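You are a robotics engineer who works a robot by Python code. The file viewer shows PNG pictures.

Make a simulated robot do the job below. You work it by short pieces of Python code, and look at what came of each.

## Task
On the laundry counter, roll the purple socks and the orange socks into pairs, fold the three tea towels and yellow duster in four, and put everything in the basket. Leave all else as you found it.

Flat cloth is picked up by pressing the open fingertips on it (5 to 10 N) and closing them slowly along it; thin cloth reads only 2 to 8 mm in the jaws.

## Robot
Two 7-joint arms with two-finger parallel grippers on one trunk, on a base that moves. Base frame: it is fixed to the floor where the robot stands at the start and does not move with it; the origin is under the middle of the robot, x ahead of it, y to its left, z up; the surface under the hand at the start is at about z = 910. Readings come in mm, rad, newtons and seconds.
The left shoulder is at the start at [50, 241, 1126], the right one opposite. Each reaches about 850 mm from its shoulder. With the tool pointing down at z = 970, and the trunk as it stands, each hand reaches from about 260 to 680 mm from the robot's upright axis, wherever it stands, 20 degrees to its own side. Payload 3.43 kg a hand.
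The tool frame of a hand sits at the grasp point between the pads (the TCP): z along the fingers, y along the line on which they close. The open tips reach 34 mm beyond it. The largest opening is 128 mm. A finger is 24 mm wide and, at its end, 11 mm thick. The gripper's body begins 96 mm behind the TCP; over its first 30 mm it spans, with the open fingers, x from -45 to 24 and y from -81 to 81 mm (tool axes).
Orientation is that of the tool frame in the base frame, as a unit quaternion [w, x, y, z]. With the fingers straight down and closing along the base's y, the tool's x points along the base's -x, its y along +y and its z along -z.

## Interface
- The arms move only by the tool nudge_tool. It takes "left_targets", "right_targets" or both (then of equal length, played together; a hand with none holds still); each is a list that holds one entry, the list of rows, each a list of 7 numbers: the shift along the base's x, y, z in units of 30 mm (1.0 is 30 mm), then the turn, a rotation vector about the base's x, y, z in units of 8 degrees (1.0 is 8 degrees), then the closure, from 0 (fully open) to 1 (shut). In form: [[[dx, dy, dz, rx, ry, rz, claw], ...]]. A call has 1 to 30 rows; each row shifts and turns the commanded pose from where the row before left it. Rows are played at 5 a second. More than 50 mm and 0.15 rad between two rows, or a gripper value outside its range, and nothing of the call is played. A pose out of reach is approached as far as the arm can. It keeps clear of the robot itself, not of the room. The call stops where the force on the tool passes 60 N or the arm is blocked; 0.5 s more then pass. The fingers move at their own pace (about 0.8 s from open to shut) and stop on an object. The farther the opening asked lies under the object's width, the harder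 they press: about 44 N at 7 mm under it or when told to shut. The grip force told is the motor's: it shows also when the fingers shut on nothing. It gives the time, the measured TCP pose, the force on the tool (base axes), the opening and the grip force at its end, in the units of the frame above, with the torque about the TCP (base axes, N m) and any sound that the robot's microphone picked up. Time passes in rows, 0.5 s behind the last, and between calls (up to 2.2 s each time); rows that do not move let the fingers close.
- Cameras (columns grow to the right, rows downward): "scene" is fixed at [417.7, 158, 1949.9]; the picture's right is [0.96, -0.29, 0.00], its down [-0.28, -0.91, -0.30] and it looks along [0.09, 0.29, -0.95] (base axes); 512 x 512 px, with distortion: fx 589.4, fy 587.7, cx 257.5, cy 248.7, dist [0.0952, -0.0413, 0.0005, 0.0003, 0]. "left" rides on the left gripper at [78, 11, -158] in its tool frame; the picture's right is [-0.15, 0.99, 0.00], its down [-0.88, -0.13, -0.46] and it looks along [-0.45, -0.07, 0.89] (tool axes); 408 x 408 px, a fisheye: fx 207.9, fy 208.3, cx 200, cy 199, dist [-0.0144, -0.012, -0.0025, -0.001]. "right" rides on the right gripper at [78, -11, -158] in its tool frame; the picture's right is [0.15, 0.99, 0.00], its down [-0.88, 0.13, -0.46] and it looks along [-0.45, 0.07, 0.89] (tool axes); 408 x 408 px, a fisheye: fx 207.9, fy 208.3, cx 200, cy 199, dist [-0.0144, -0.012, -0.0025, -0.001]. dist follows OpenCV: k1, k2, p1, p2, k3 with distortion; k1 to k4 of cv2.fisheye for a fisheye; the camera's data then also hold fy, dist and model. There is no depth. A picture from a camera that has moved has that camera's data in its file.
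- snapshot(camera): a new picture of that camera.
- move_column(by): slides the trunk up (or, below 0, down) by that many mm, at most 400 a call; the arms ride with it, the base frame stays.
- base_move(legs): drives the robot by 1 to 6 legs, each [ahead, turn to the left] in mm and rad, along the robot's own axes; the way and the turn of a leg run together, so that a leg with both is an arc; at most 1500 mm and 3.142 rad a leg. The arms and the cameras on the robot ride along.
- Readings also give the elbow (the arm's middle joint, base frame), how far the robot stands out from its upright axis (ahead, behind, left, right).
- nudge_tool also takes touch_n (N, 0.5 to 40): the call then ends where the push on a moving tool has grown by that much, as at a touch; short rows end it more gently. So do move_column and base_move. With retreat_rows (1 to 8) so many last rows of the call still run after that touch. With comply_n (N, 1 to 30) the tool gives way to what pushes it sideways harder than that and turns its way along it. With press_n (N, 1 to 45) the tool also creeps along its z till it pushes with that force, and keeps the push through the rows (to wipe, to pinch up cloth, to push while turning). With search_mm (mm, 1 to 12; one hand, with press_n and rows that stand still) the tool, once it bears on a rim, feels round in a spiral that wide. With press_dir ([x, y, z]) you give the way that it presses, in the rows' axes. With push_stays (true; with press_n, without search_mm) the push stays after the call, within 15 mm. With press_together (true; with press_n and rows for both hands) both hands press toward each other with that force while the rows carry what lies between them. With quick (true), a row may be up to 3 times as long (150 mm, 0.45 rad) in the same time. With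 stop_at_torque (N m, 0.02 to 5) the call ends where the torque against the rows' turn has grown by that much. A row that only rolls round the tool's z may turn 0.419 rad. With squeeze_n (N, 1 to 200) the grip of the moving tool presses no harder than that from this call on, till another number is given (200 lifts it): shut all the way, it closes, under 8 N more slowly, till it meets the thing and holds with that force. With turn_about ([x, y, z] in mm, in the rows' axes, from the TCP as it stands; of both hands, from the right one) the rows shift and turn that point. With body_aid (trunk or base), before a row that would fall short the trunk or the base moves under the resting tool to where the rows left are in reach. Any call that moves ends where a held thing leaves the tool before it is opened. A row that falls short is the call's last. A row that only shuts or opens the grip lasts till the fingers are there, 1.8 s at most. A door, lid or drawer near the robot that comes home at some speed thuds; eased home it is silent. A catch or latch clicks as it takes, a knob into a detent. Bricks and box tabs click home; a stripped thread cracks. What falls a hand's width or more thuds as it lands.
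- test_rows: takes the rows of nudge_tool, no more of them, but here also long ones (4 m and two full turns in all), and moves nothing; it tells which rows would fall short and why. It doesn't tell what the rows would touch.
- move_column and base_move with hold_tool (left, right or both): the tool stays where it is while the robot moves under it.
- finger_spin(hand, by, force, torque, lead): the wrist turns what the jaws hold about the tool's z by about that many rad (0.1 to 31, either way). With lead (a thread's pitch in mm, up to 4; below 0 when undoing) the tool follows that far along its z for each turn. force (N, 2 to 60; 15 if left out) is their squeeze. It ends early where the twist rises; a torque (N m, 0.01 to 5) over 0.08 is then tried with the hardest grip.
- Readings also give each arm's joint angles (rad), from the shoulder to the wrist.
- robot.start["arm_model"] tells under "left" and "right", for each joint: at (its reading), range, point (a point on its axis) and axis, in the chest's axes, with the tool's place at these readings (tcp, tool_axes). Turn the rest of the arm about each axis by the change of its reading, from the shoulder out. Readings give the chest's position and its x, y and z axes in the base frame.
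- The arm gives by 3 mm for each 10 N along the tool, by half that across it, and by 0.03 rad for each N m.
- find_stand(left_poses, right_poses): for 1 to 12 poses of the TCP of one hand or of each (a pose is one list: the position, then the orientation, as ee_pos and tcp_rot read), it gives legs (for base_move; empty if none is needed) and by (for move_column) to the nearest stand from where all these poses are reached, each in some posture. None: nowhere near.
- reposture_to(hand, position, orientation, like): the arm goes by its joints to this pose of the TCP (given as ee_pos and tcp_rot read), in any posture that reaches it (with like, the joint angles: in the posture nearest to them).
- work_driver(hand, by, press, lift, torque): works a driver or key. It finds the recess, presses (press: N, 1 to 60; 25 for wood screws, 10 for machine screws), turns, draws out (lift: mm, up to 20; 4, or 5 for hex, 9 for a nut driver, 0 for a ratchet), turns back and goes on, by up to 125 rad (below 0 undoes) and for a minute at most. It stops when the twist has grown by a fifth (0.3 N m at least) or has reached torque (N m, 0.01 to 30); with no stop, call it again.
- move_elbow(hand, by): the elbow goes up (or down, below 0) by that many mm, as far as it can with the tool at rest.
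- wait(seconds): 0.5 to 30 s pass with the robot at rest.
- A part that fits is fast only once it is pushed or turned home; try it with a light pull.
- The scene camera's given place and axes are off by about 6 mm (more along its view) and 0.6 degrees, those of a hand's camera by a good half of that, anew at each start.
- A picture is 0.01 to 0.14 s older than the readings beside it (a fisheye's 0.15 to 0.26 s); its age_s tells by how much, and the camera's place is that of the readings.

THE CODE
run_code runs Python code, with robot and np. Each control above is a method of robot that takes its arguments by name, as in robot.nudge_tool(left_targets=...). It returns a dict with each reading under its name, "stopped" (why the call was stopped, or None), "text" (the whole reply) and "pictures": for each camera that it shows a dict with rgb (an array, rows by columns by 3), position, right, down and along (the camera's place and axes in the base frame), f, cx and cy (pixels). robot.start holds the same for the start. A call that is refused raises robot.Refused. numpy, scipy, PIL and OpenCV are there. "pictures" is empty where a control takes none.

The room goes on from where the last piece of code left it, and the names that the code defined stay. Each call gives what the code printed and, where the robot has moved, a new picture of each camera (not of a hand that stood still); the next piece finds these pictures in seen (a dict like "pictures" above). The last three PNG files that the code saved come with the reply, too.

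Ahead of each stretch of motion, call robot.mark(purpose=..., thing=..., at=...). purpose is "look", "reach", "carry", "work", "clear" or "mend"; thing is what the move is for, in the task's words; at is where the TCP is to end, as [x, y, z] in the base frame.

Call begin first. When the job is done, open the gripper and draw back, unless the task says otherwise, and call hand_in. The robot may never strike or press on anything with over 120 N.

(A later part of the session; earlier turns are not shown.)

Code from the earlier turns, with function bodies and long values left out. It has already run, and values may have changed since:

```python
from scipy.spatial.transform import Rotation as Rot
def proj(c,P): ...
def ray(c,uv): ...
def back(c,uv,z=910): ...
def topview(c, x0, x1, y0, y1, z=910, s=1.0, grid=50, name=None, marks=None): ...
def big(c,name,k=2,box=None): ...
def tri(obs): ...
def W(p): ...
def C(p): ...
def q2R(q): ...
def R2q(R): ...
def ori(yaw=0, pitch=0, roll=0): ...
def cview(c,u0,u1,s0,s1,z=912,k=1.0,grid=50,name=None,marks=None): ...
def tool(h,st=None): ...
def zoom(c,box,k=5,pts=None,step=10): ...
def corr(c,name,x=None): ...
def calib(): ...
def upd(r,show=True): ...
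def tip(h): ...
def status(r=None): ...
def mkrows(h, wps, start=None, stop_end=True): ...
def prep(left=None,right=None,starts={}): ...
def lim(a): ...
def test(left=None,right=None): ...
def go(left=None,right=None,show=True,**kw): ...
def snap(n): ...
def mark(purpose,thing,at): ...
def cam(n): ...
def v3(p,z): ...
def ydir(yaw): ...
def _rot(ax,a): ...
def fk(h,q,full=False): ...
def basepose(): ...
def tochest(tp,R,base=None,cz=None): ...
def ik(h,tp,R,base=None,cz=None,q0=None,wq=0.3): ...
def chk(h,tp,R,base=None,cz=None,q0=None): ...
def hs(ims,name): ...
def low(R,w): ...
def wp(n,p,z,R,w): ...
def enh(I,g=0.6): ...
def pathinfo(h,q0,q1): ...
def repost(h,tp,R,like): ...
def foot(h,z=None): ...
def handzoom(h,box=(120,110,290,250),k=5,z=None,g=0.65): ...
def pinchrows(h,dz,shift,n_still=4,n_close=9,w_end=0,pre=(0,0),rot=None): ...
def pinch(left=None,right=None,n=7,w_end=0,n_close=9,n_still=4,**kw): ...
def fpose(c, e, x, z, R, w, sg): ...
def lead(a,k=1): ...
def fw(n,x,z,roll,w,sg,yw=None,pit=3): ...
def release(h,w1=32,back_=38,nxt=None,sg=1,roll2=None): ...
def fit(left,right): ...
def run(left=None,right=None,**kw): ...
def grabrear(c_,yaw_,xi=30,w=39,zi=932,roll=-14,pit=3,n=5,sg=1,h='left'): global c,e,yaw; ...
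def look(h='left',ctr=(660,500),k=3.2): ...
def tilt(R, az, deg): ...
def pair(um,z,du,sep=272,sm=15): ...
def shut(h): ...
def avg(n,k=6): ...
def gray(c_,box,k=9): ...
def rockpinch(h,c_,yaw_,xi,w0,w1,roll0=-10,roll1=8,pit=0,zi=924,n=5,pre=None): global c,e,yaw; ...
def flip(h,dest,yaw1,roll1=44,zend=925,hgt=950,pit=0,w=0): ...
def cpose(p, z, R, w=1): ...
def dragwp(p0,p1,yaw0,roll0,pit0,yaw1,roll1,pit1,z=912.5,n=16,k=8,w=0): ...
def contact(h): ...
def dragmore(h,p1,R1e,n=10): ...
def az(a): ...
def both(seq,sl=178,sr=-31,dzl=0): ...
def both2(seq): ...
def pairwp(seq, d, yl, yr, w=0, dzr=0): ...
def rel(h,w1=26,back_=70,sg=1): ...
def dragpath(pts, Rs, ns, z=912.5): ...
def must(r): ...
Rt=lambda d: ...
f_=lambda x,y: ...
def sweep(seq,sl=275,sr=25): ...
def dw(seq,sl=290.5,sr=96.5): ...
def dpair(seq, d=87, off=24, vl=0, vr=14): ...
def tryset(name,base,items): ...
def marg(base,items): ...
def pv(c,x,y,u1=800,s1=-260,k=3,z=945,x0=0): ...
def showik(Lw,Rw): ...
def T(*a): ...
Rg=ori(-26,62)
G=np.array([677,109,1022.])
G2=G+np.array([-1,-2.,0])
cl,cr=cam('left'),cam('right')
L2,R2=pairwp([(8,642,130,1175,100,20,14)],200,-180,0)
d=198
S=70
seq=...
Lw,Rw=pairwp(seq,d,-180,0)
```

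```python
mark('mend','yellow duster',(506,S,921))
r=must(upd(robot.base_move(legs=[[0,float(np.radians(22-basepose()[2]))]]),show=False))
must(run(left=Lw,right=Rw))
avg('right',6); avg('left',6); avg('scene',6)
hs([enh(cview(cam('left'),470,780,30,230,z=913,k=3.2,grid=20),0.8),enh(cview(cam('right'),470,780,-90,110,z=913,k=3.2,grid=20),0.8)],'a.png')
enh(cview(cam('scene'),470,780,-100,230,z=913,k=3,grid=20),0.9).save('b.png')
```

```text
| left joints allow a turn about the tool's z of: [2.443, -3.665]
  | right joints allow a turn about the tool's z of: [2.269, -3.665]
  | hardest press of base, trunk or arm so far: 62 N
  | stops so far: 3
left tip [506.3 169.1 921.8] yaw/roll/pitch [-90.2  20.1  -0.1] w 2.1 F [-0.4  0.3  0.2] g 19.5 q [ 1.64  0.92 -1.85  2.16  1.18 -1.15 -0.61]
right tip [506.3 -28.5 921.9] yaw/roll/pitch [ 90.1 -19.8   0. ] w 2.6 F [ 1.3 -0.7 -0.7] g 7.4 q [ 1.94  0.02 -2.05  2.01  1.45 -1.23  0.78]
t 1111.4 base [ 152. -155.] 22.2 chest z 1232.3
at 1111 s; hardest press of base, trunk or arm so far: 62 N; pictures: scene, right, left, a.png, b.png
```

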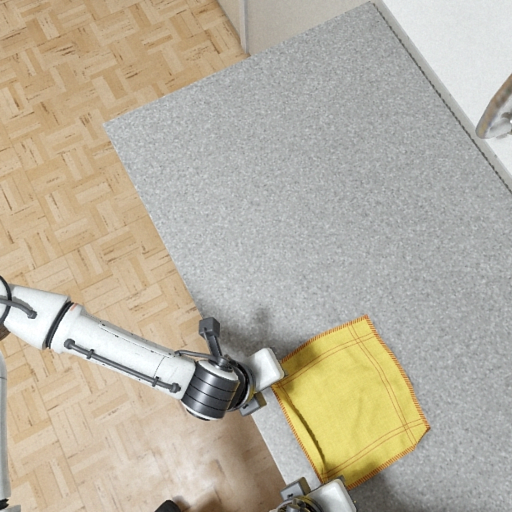

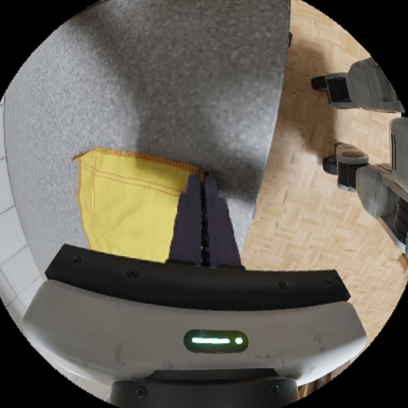

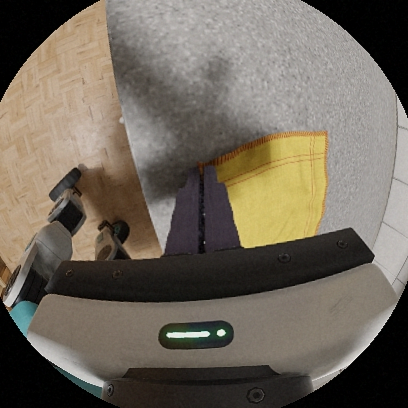

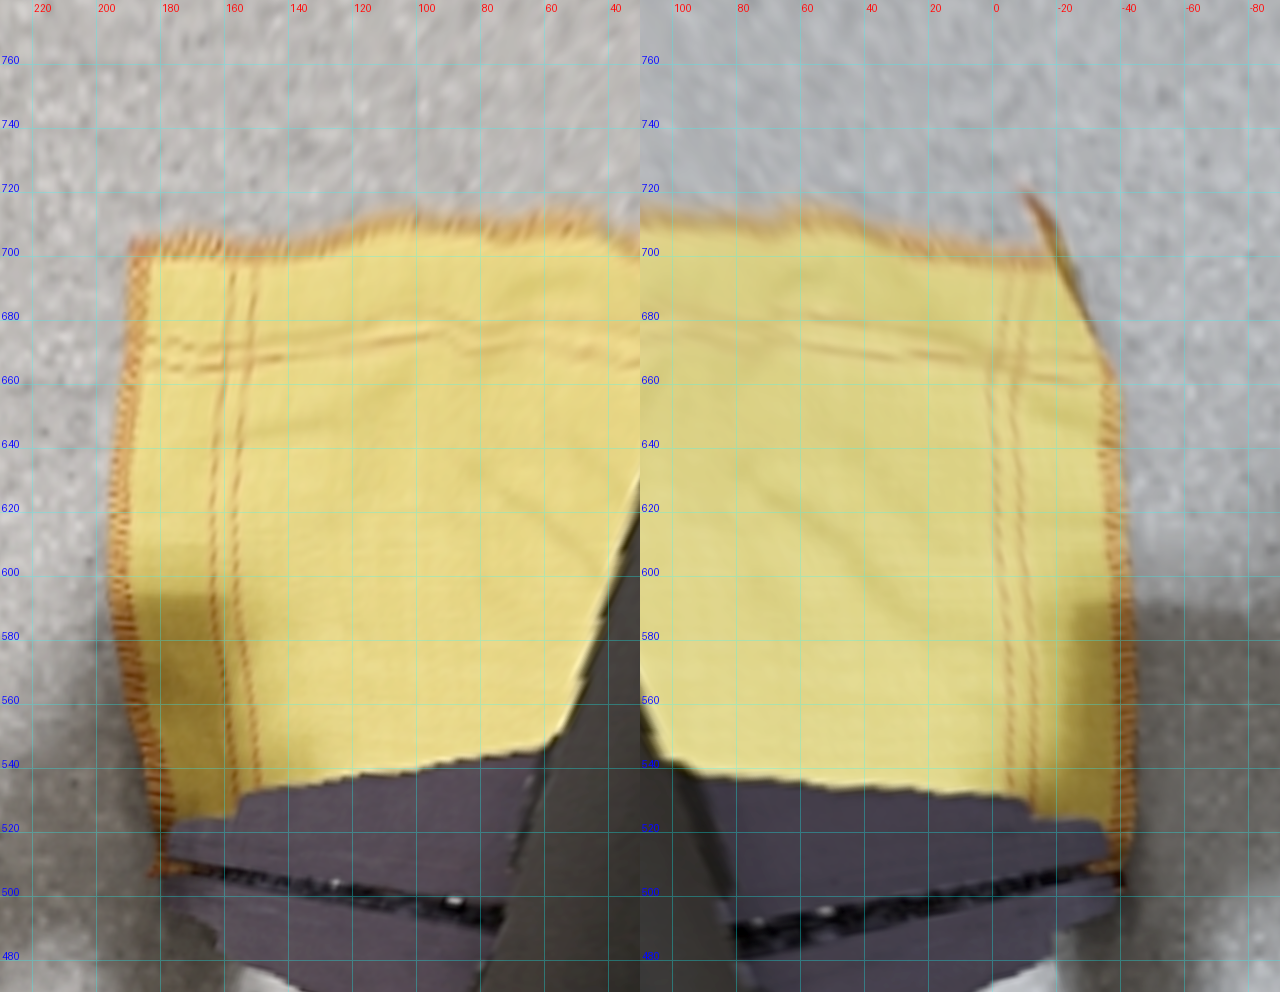

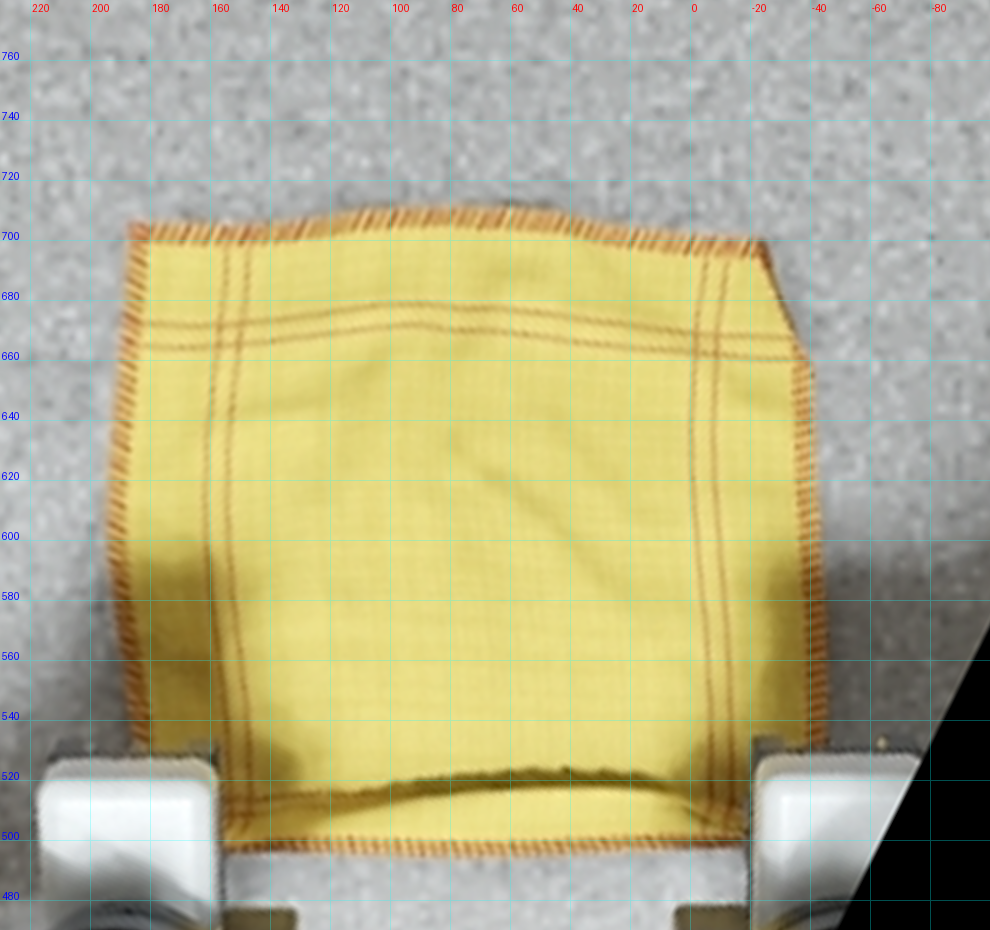

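```python
RLp=tilt(ori(-90),-90,6); RRp=tilt(ori(90),90,8)
Lw=rel('left',26,60,1); Rw=rel('right',26,60,-1); a=Lw[0][1]; b=Rw[0][1]
Lw=[Lw[0],(3,a+[-20,0,28],None,32),(3,a+[-10,5,60],tilt(ori(-90),0,12),40),(5,np.array([585,182,965.]),RLp,44)]
Rw=[Rw[0],(3,b+[-20,0,28],None,32),(3,b+[-10,-3,60],tilt(ori(90),0,12),40),(5,np.array([585,-28,965.]),RRp,44)]
mark('reach','yellow duster',(585,182,965))
must(run(left=Lw,right=Rw,ld=1))
avg('right',6); avg('left',6); avg('scene',6)
hs([enh(cview(cam('left'),450,740,40,230,z=913,k=3.4,grid=20,marks=C(foot('left',912))),0.8),enh(cview(cam('right'),450,740,-80,110,z=913,k=3.4,grid=20,marks=C(foot('right',912))),0.8)],'a.png')
enh(cview(cam('scene'),450,740,-100,230,z=913,k=3,grid=20),0.9).save('b.png')
```

```text
| left joints allow a turn about the tool's z of: [1.745, -4.189]
  | right joints allow a turn about the tool's z of: [3.316, -2.967]
  | hardest press of base, trunk or arm so far: 62 N
  | stops so far: 3
left tip [585.  181.9 965.5] yaw/roll/pitch [-90.   -0.3   6. ] w 42.9 F [-1.4  0.2 -0.6] g 0.0 q [ 1.67  0.54 -1.72  1.38  1.77 -1.45 -1.13]
right tip [584.6 -28.4 964.7] yaw/roll/pitch [90.1 -0.2  7.9] w 43.7 F [-1.1  0.2 -0.8] g 0.0 q [ 1.85  0.42 -1.91  1.76  1.77 -1.18  0.09]
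t 1114.9 base [ 152. -155.] 22.2 chest z 1230.1
at 1115 s; hardest press of base, trunk or arm so far: 62 N; pictures: scene, right, left, a.png, b.png
```

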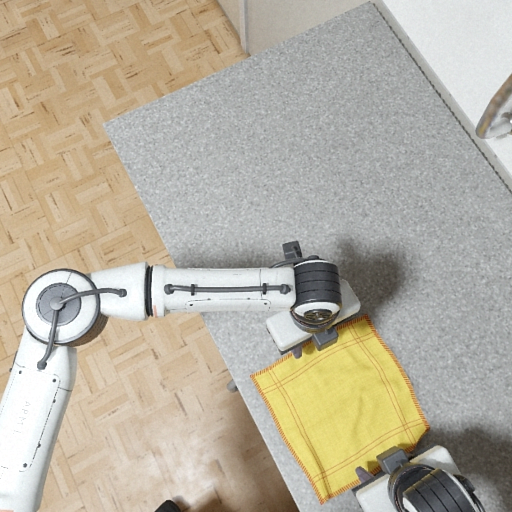

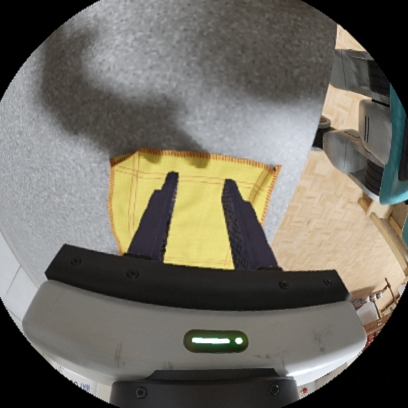

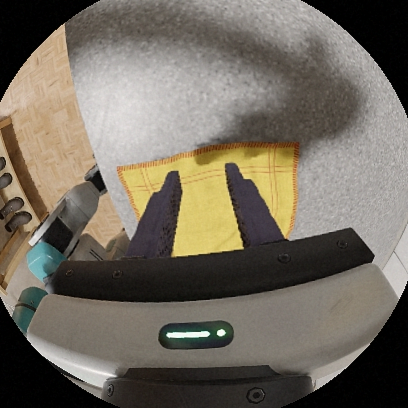

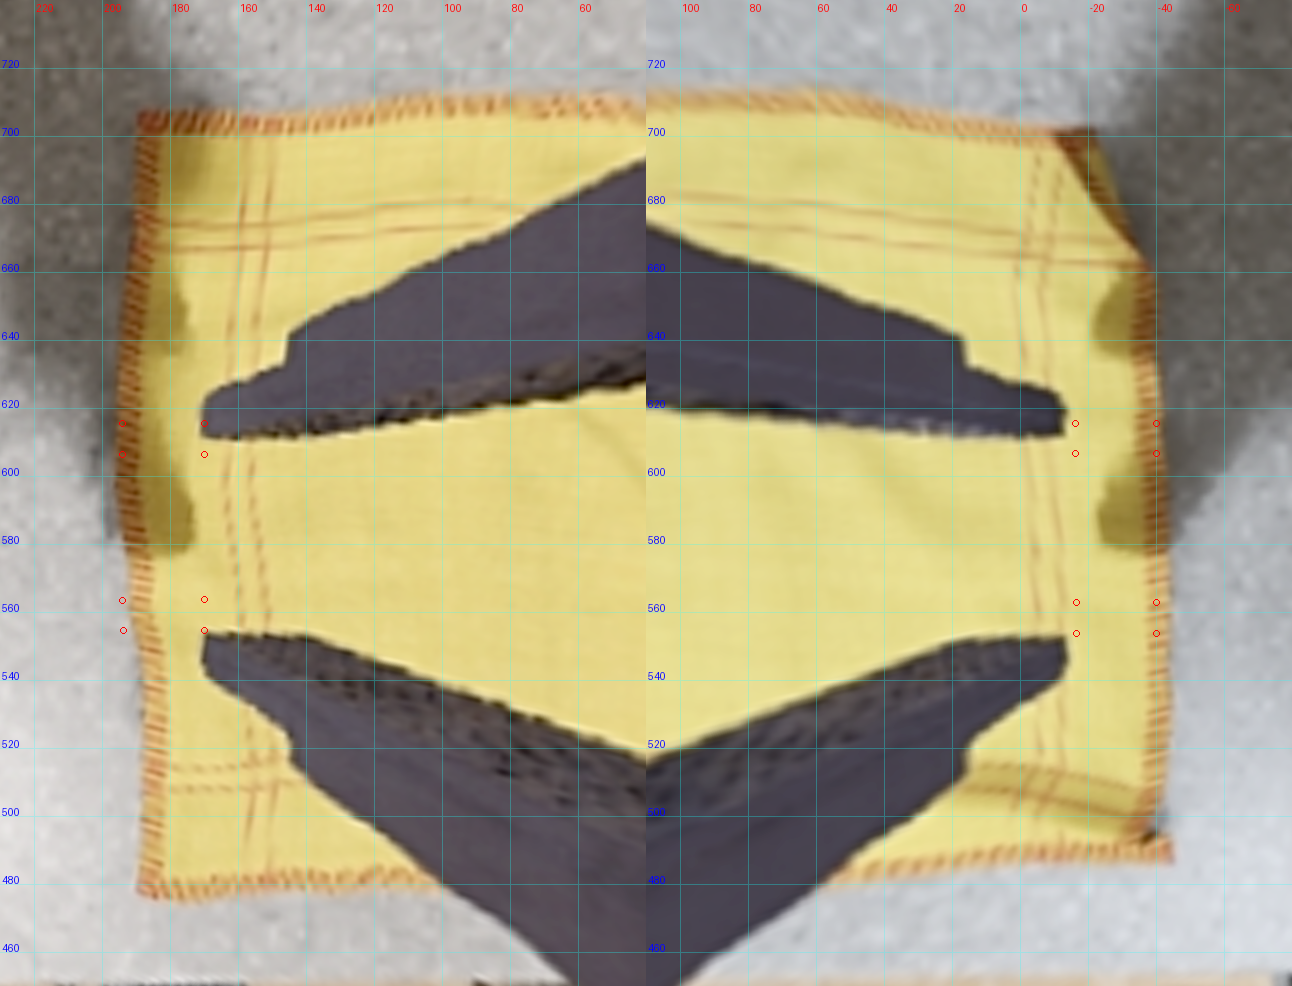

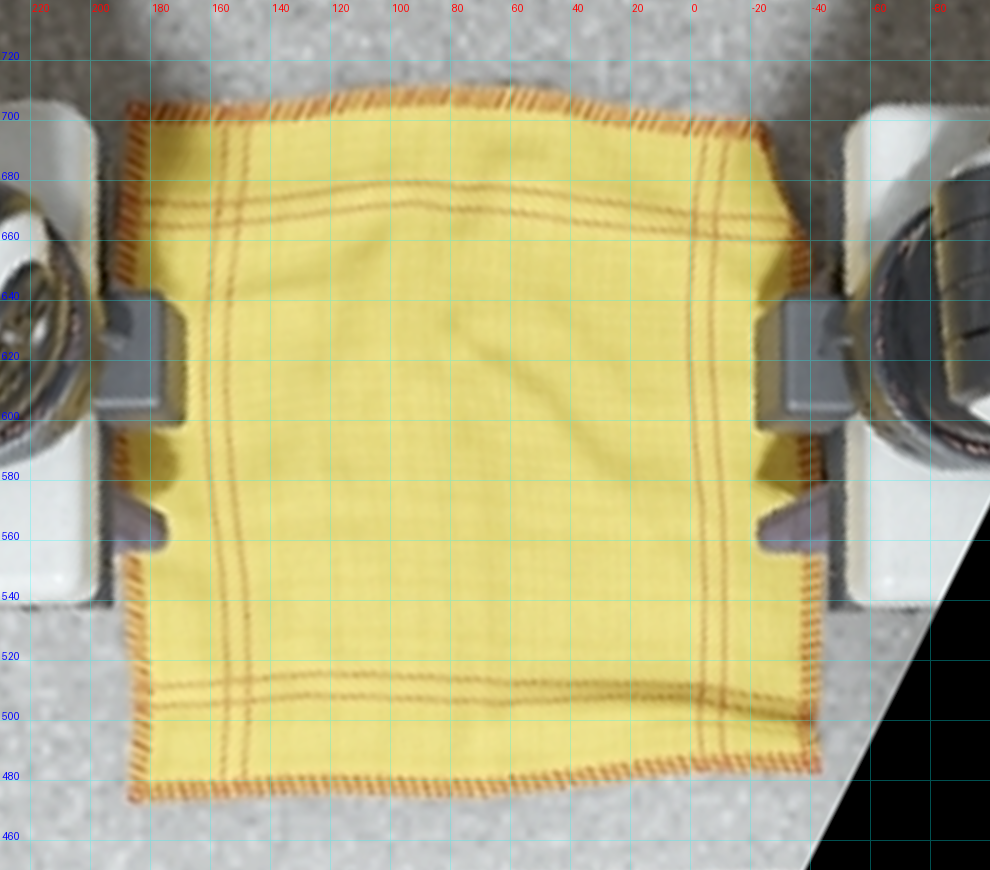

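```python
mark('work','yellow duster',(591,177,912))
r=must(run(left=[(4,(591,177,922),RLp,46)],right=[(4,(587.5,-25,922),RRp,46)],show=False))
r=pinch(left=(-8,(0,0)),right=(-8,(0,0)),n=7,n_still=3,n_close=8)
def dw(seq,sl=176.5,sr=-24.5):
    return [(n,(u,sl,z),tilt(tilt(ori(-90),-90,5),0,t_),0) for n,u,z,t_ in seq],[(n,(u,sr,z),tilt(tilt(ori(90),90,7),0,t_),0) for n,u,z,t_ in seq]
Lw,Rw=dw([(3,590,935,2),(5,615,1010,8),(5,690,1034,14)])
mark('work','yellow duster',(690,176,1034))
r=must(run(left=Lw,right=Rw))
avg('right',3); avg('left',3)
hs([enh(zoom(cam('left'),(130,110,270,250),6,step=1000),0.9),enh(zoom(cam('right'),(130,110,270,250),6,step=1000),0.9)],'a.png')
```

```text
| left joints allow a turn about the tool's z of: [1.745, -4.189]
  | right joints allow a turn about the tool's z of: [2.967, -2.967]
  | hardest press of base, trunk or arm so far: 62 N
  | stops so far: 3
left tip [591.1 176.3 912.7] yaw/roll/pitch [-89.8   0.2   5.9] w 5.7 F [ 0.1 -1.5  7.1] g 8.7 q [ 1.58  0.51 -1.75  1.35  1.71 -1.35 -1.13]
right tip [587.6 -24.1 912.9] yaw/roll/pitch [89.9 -0.2  8.2] w 3.1 F [0.5 0.4 7.2] g 44.1 q [ 1.74  0.39 -1.95  1.73  1.67 -1.1   0.1 ]
t 1125.8 base [ 152. -155.] 22.2 chest z 1232.3
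  | left joints allow a turn about the tool's z of: [1.745, -4.189]
  | right joints allow a turn about the tool's z of: [3.316, -2.967]
  | hardest press of base, trunk or arm so far: 62 N
  | stops so far: 3
left tip [ 689.5  177.1 1028.9] yaw/roll/pitch [-89.9  14.1   5.1] w 5.5 F [-1.1 -0.5 -0.9] g 8.2 q [ 1.72  0.4  -1.63  1.16  1.69 -1.36 -1.21]
right tip [ 690.6  -25.9 1029.7] yaw/roll/pitch [ 89.9 -13.7   6.9] w 3.1 F [-1.  -0.6 -1.3] g 44.1 q [ 1.93  0.4  -1.88  1.57  1.67 -1.28 -0.05]
t 1129.0 base [ 152. -155.] 22.2 chest z 1230.2
at 1130 s; hardest press of base, trunk or arm so far: 62 N; pictures: scene, right, left, a.png
```

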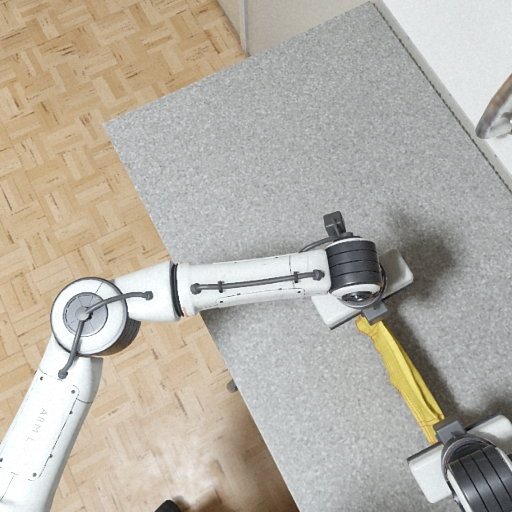

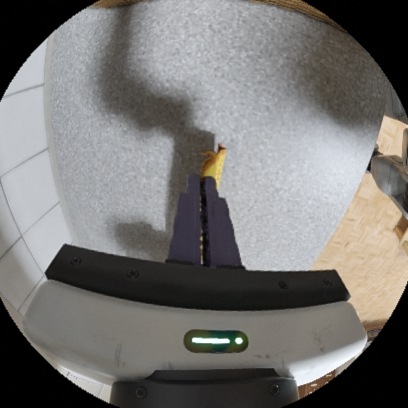

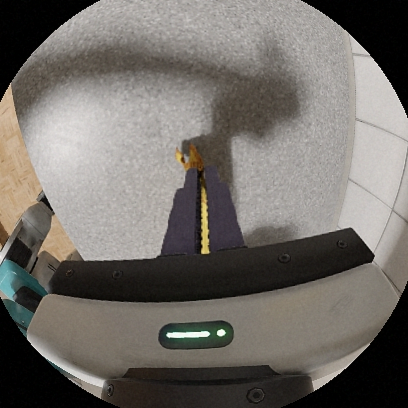

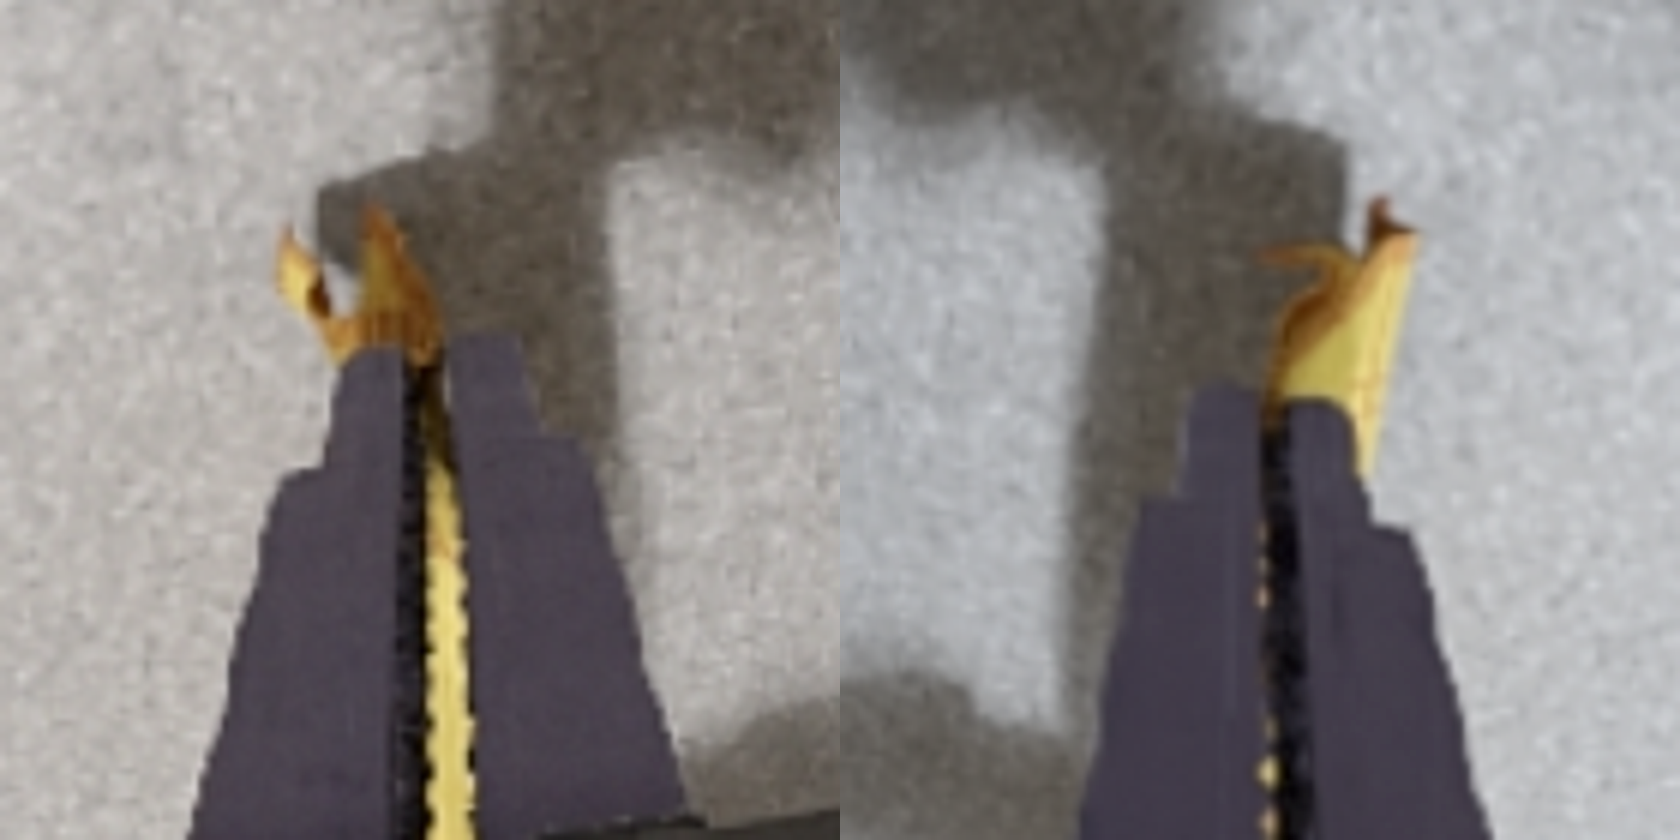

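```python
Lw,Rw=dw([(3,672,1010,15),(3,637,995,17),(3,608,972,19),(3,585,944,21),(2,572,928,22),(3,558,921,22)])
mark('work','yellow duster',(558,176,921))
r=must(run(left=Lw,right=Rw))
avg('right',6); avg('left',6); avg('scene',6)
hs([enh(cview(cam('left'),520,690,60,220,z=914,k=5,grid=20),0.8),enh(cview(cam('right'),520,690,-70,90,z=914,k=5,grid=20),0.8)],'a.png')
enh(cview(cam('scene'),500,700,-70,220,z=914,k=4,grid=20),0.9).save('b.png')
```

```text
| left joints allow a turn about the tool's z of: [2.269, -3.84]
  | right joints allow a turn about the tool's z of: [2.793, -3.84]
  | hardest press of base, trunk or arm so far: 62 N
  | stops so far: 3
left tip [558.6 176.9 921.8] yaw/roll/pitch [-90.1  21.6   4.8] w 5.5 F [-0.4  0.1 -0.1] g 8.3 q [ 1.58  0.87 -1.78  1.95  1.3  -1.05 -0.82]
right tip [556.8 -24.1 921.4] yaw/roll/pitch [ 90.1 -21.8   6.8] w 3.1 F [ 0.  -0.4 -0.6] g 44.0 q [ 1.86  0.21 -2.04  2.04  1.24 -1.22  0.7 ]
t 1133.5 base [ 152. -155.] 22.2 chest z 1230.2
at 1133 s; hardest press of base, trunk or arm so far: 62 N; pictures: scene, right, left, a.png, b.png
```

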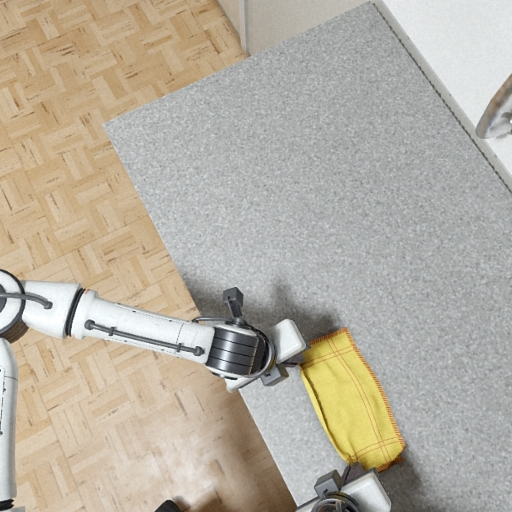

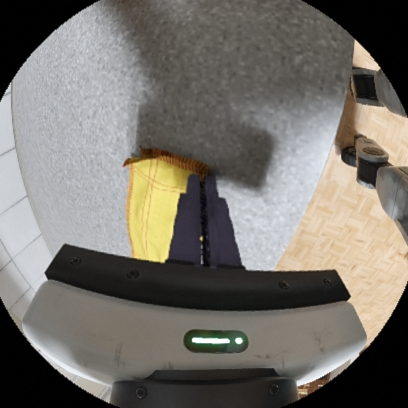

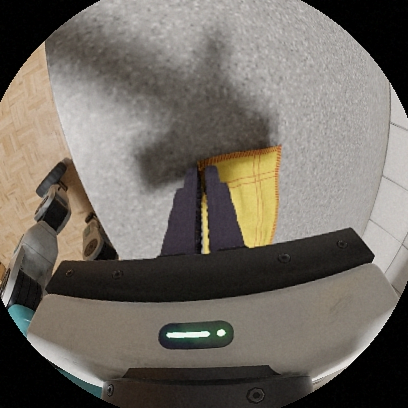

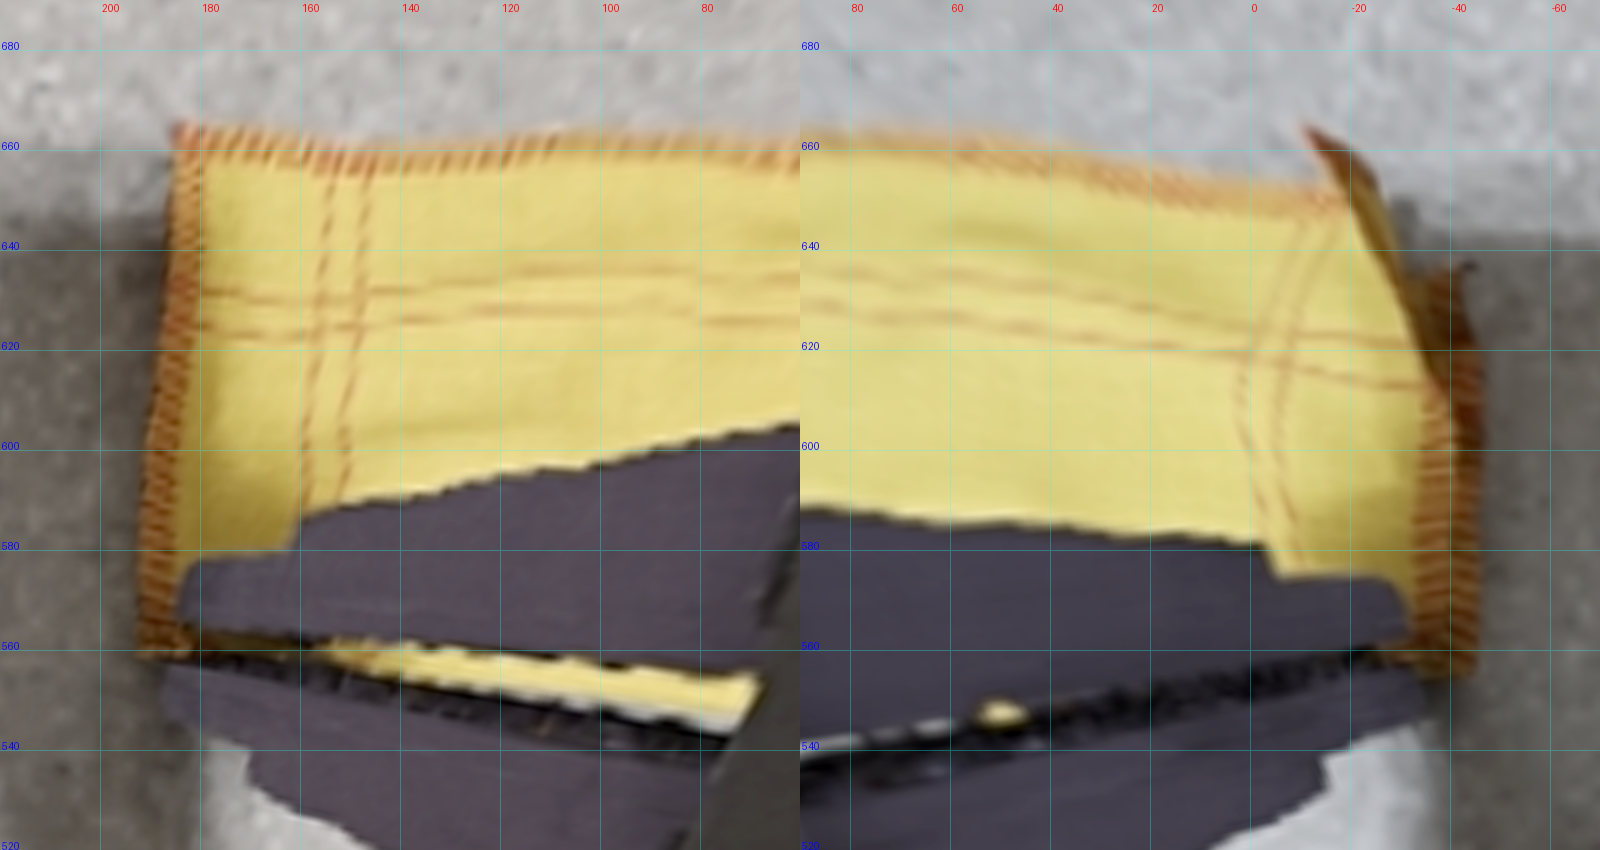

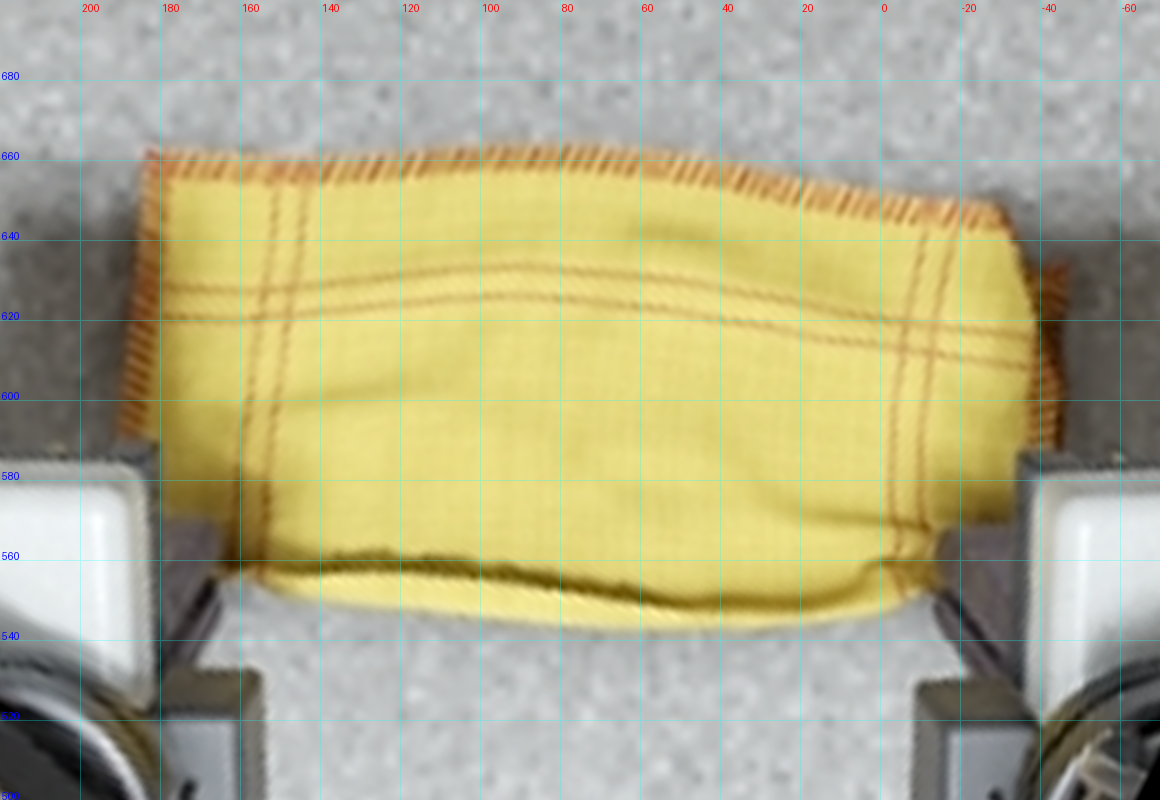

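```python
RLd=tilt(ori(-180),0,3); RRd=tilt(ori(0),0,17)
for hd in (22,28,32):
    b=(152,-155,hd)
    chk('right',(552,73,914),RRd,base=b); chk('right',(530,73,930),RRd,base=b); chk('left',(640,73,955),RLd,base=b); chk('left',(615,73,914),RLd,base=b)
```

```text
right [552  73 914] base (152, -155, 22) q [ 1.42 -0.04 -1.6   1.5   1.14 -1.65  1.92] err 0.0
right [530  73 930] base (152, -155, 22) q [ 1.46 -0.06 -1.59  1.55  1.19 -1.68  1.99] err 0.0
left [640  73 955] base (152, -155, 22) q [ 1.62  0.2  -1.67  1.25  1.61 -1.46 -2.48] err 0.0
left [615  73 914] base (152, -155, 22) q [ 1.58  0.26 -1.73  1.38  1.57 -1.38 -2.4 ] err 0.0
right [552  73 914] base (152, -155, 28) q [ 1.67  0.05 -1.86  1.61  1.39 -1.43  2.08] err 0.0
right [530  73 930] base (152, -155, 28) q [ 1.61  0.04 -1.74  1.65  1.34 -1.55  2.12] err 0.0
left [640  73 955] base (152, -155, 28) q [ 1.58  0.03 -1.61  1.09  1.57 -1.5  -2.57] err 0.0
left [615  73 914] base (152, -155, 28) q [ 1.56  0.1  -1.71  1.24  1.57 -1.39 -2.49] err 0.0
right [552  73 914] base (152, -155, 32) q [ 1.73  0.12 -1.92  1.68  1.43 -1.38  2.14] err 0.0
right [530  73 930] base (152, -155, 32) q [ 1.77  0.09 -1.91  1.72  1.48 -1.39  2.2 ] err 0.0
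left [640  73 955] base (152, -155, 32) q [ 1.56 -0.09 -1.58  0.96  1.54 -1.51 -2.65] err 0.0
left [615  73 914] base (152, -155, 32) q [ 1.49 -0.01 -1.6   1.13  1.48 -1.46 -2.56] err 0.0
at 1133 s; hardest press of base, trunk or arm so far: 62 N; pictures: none, as the robot has not moved
```

```python
status()
RLd=ori(0,17); RRd=tilt(ori(180),0,3)
for hd in (22,30):
    b=(152,-155,hd)
    chk('left',(552,73,914),RLd,base=b); chk('left',(528,73,930),RLd,base=b); chk('right',(645,73,960),RRd,base=b); chk('right',(615,73,914),RRd,base=b)
```

```text
left tip [558.6 176.9 921.8] yaw/roll/pitch [-90.1  21.6   4.8] w 5.5 F [-0.4  0.1 -0.1] g 8.3 q [ 1.58  0.87 -1.78  1.95  1.3  -1.05 -0.82]
right tip [556.8 -24.1 921.4] yaw/roll/pitch [ 90.1 -21.8   6.8] w 3.1 F [ 0.  -0.4 -0.6] g 44.0 q [ 1.86  0.21 -2.04  2.04  1.24 -1.22  0.7 ]
t 1133.5 base [ 152. -155.] 22.2 chest z 1230.2
left [552  73 914] base (152, -155, 22) q [ 1.42  0.55 -1.6   1.97  1.15 -1.38  1.08] err 0.0
left [528  73 930] base (152, -155, 22) q [ 1.46  0.59 -1.6   2.08  1.18 -1.41  1.13] err 0.0
right [645  73 960] base (152, -155, 22) q [ 1.59 -0.02 -1.6   1.02  1.55 -1.54 -1.72] err 0.0
right [615  73 914] base (152, -155, 22) q [ 1.5  -0.   -1.63  1.14  1.48 -1.49 -1.61] err 0.0
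left [552  73 914] base (152, -155, 30) q [ 1.43  0.37 -1.6   1.84  1.18 -1.36  0.98] err 0.0
left [528  73 930] base (152, -155, 30) q [ 1.47  0.41 -1.6   1.95  1.2  -1.38  1.04] err 0.0
right [645  73 960] base (152, -155, 30) q [ 1.69  0.21 -1.76  1.25  1.68 -1.45 -1.59] err 0.0
right [615  73 914] base (152, -155, 30) q [ 1.64  0.2  -1.82  1.34  1.64 -1.36 -1.48] err 0.0
at 1133 s; hardest press of base, trunk or arm so far: 62 N; pictures: none, as the robot has not moved
```

```python
def prerot(p_,R_,deg):
    b=np.array(basepose()[:2]); Z=Rot.from_euler('z',deg,degrees=True)
    q=Z.apply(np.array(p_,float)-[b[0],b[1],0])+[b[0],b[1],0]
    return q,Z*R_
Lw=rel('left',26,60,1); Rw=rel('right',26,60,-1); a=Lw[0][1]; b=Rw[0][1]
pl,Rl=prerot((543,74,975),RLd,-8); pr,Rr=prerot((662,72,985),RRd,-8)
Lw=[Lw[0],(4,a+[-26,3,42],None,40),(7,np.array([545,110,985.]),tilt(ori(-48),-20,17),50),(7,pl,Rl,50)]
Rw=[Rw[0],(4,b+[-26,-3,42],None,40),(7,np.array([630,-25,990.]),tilt(ori(132),20,9),40),(7,pr,Rr,38)]
mark('reach','yellow duster',(548,73,948))
must(run(left=Lw,right=Rw,ld=1,show=False))
r=must(upd(robot.base_move(legs=[[0,float(np.radians(8))]]),show=False))
must(run(left=[(3,np.array([548,73,948.]),RLd,50)],right=[(3,np.array([655,73,965.]),RRd,38)]))
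avg('right',6); avg('left',6); avg('scene',4)
A=enh(cview(cam('left'),510,690,-70,220,z=914,k=3.3,grid=20,marks=C(foot('left',912))),0.8);B=enh(cview(cam('right'),510,690,-70,220,z=914,k=3.3,grid=20,marks=C(foot('right',912))),0.8)
hs([A,B],'a.png')
```

```text
| left joints allow a turn about the tool's z of: [4.014, -2.443]
  | right joints allow a turn about the tool's z of: [4.887, -1.222]
  | hardest press of base, trunk or arm so far: 62 N
  | stops so far: 3
left tip [547.9  73.7 948.8] yaw/roll/pitch [ 0.   0.1 17.1] w 48.4 F [-1.5  0.8  0.3] g 0.0 q [ 1.63  0.37 -1.71  1.87  1.34 -1.28  1.02]
right tip [654.7  73.6 965.1] yaw/roll/pitch [179.9  -0.   -3.2] w 39.5 F [-0.   0.5  0.6] g 0.1 q [ 1.75  0.18 -1.85  1.2   1.77 -1.4  -1.64]
t 1141.0 base [ 147. -159.] 29.6 chest z 1229.6
at 1141 s; hardest press of base, trunk or arm so far: 62 N; pictures: scene, right, left, a.png
```

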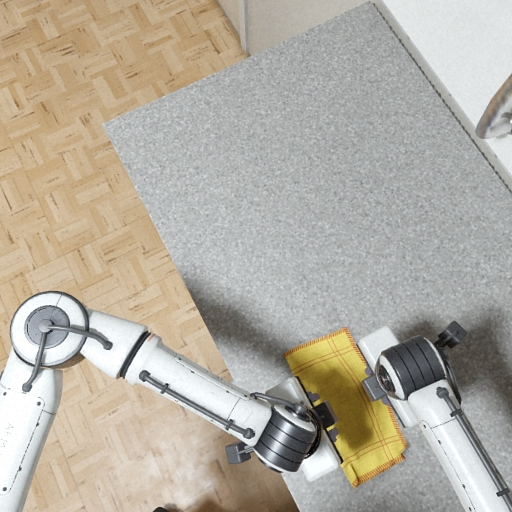

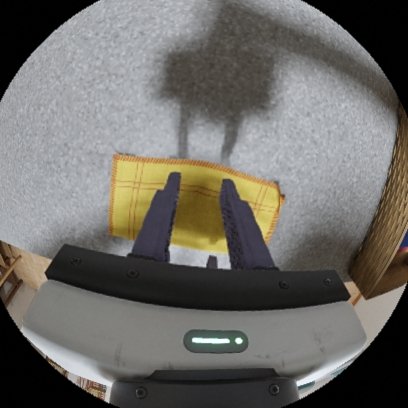

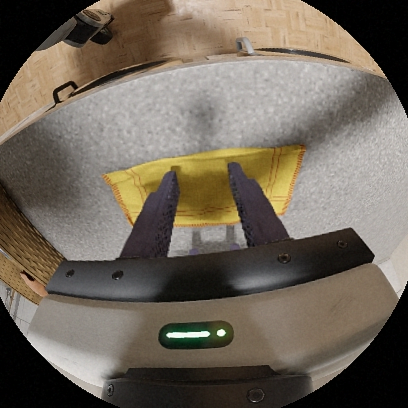

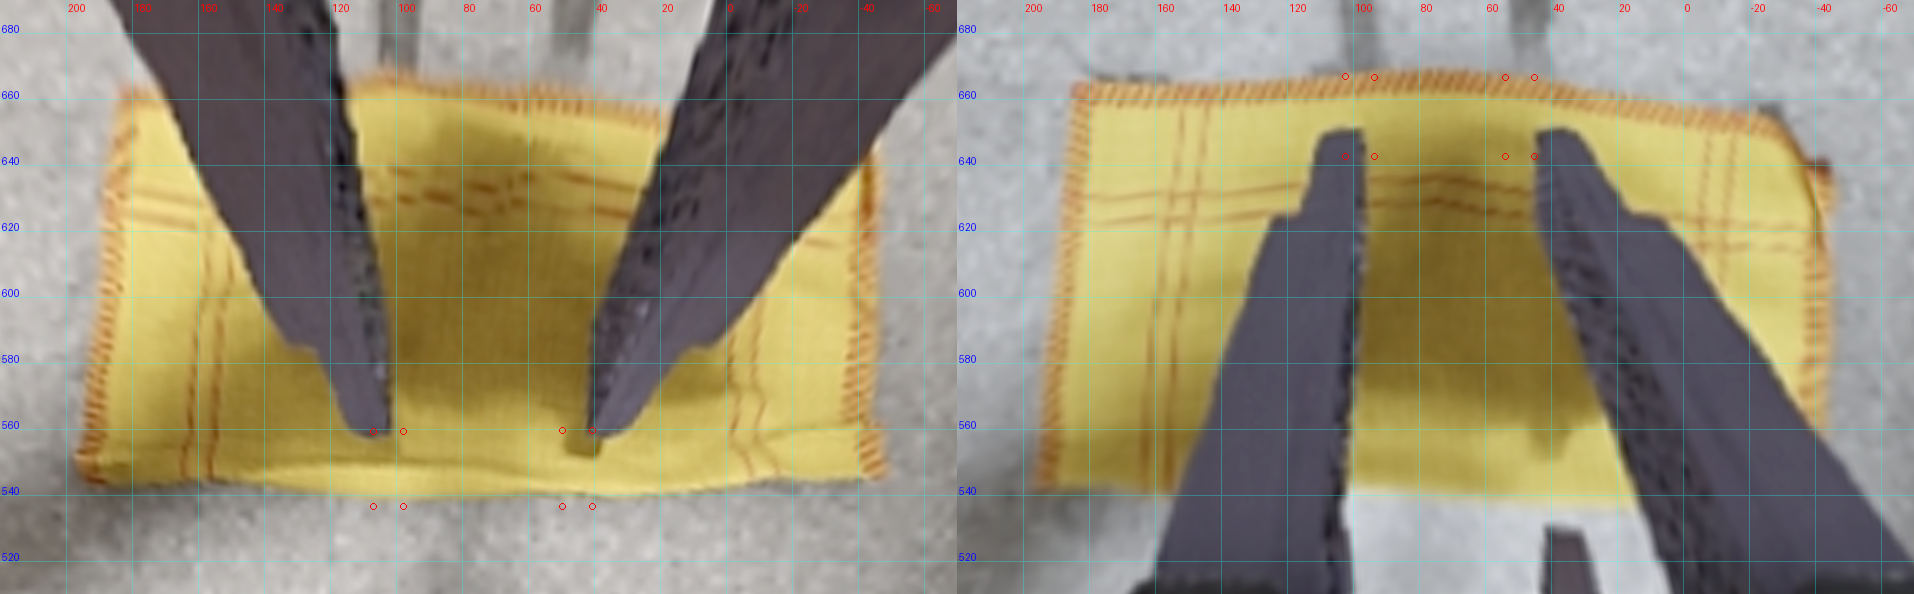

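```python
mark('work','yellow duster',(556,75,915))
r=must(run(left=[(4,(556,75,926),RLd,50)],show=False))
r=pinch(left=(-8,(0,0)),n=7,n_still=3,n_close=8)
avg('left',6); avg('right',6)
A=enh(cview(cam('left'),510,690,-70,220,z=914,k=3.3,grid=20),0.8);B=enh(cview(cam('right'),510,690,-70,220,z=914,k=3.3,grid=20),0.8)
hs([A,B],'a.png')
r=must(run(right=[(6,(622,74,955),RRd,38)],left=[(2,(554,75,927),RLd,0),(4,(532,75,931),RLd,0)]))
avg('left',6); avg('right',6)
A=enh(cview(cam('left'),490,670,-70,220,z=914,k=3.3,grid=20),0.8);B=enh(cview(cam('right'),490,670,-70,220,z=914,k=3.3,grid=20,marks=C(foot('right',912))),0.8)
hs([A,B],'b.png')
hs([handzoom('left',(110,120,310,270),4),handzoom('right',(100,120,300,270),4)],'c.png')
```

```text
| left joints allow a turn about the tool's z of: [4.014, -2.094]
  | hardest press of base, trunk or arm so far: 62 N
  | stops so far: 3
left tip [556.4  74.9 915.2] yaw/roll/pitch [-0.3 -0.1 17.3] w 3.1 F [-1.3  0.6  6.7] g 43.3 q [ 1.57  0.36 -1.74  1.82  1.26 -1.23  1.01]
right tip [654.5  73.3 965.4] yaw/roll/pitch [179.9  -0.   -3.2] w 39.5 F [-0.2  0.4  0.7] g 0.1 q [ 1.75  0.18 -1.85  1.2   1.77 -1.4  -1.64]
t 1147.2 base [ 147. -159.] 29.6 chest z 1229.6
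  | left joints allow a turn about the tool's z of: [4.014, -2.443]
  | right joints allow a turn about the tool's z of: [4.712, -1.396]
  | hardest press of base, trunk or arm so far: 62 N
  | stops so far: 3
left tip [531.9  75.1 927.7] yaw/roll/pitch [ 0.1 -0.1 16.3] w 3.1 F [-1.3  1.3 -1.2] g 44.1 q [ 1.59  0.4  -1.73  1.92  1.29 -1.27  1.05]
right tip [622.8  74.5 954.9] yaw/roll/pitch [179.9  -0.   -3.2] w 39.5 F [ 0.1  0.5 -0.5] g 0.1 q [ 1.74  0.18 -1.85  1.31  1.74 -1.38 -1.53]
t 1148.8 base [ 147. -159.] 29.6 chest z 1229.6
at 1149 s; hardest press of base, trunk or arm so far: 62 N; pictures: scene, right, left, a.png, b.png, c.png
```

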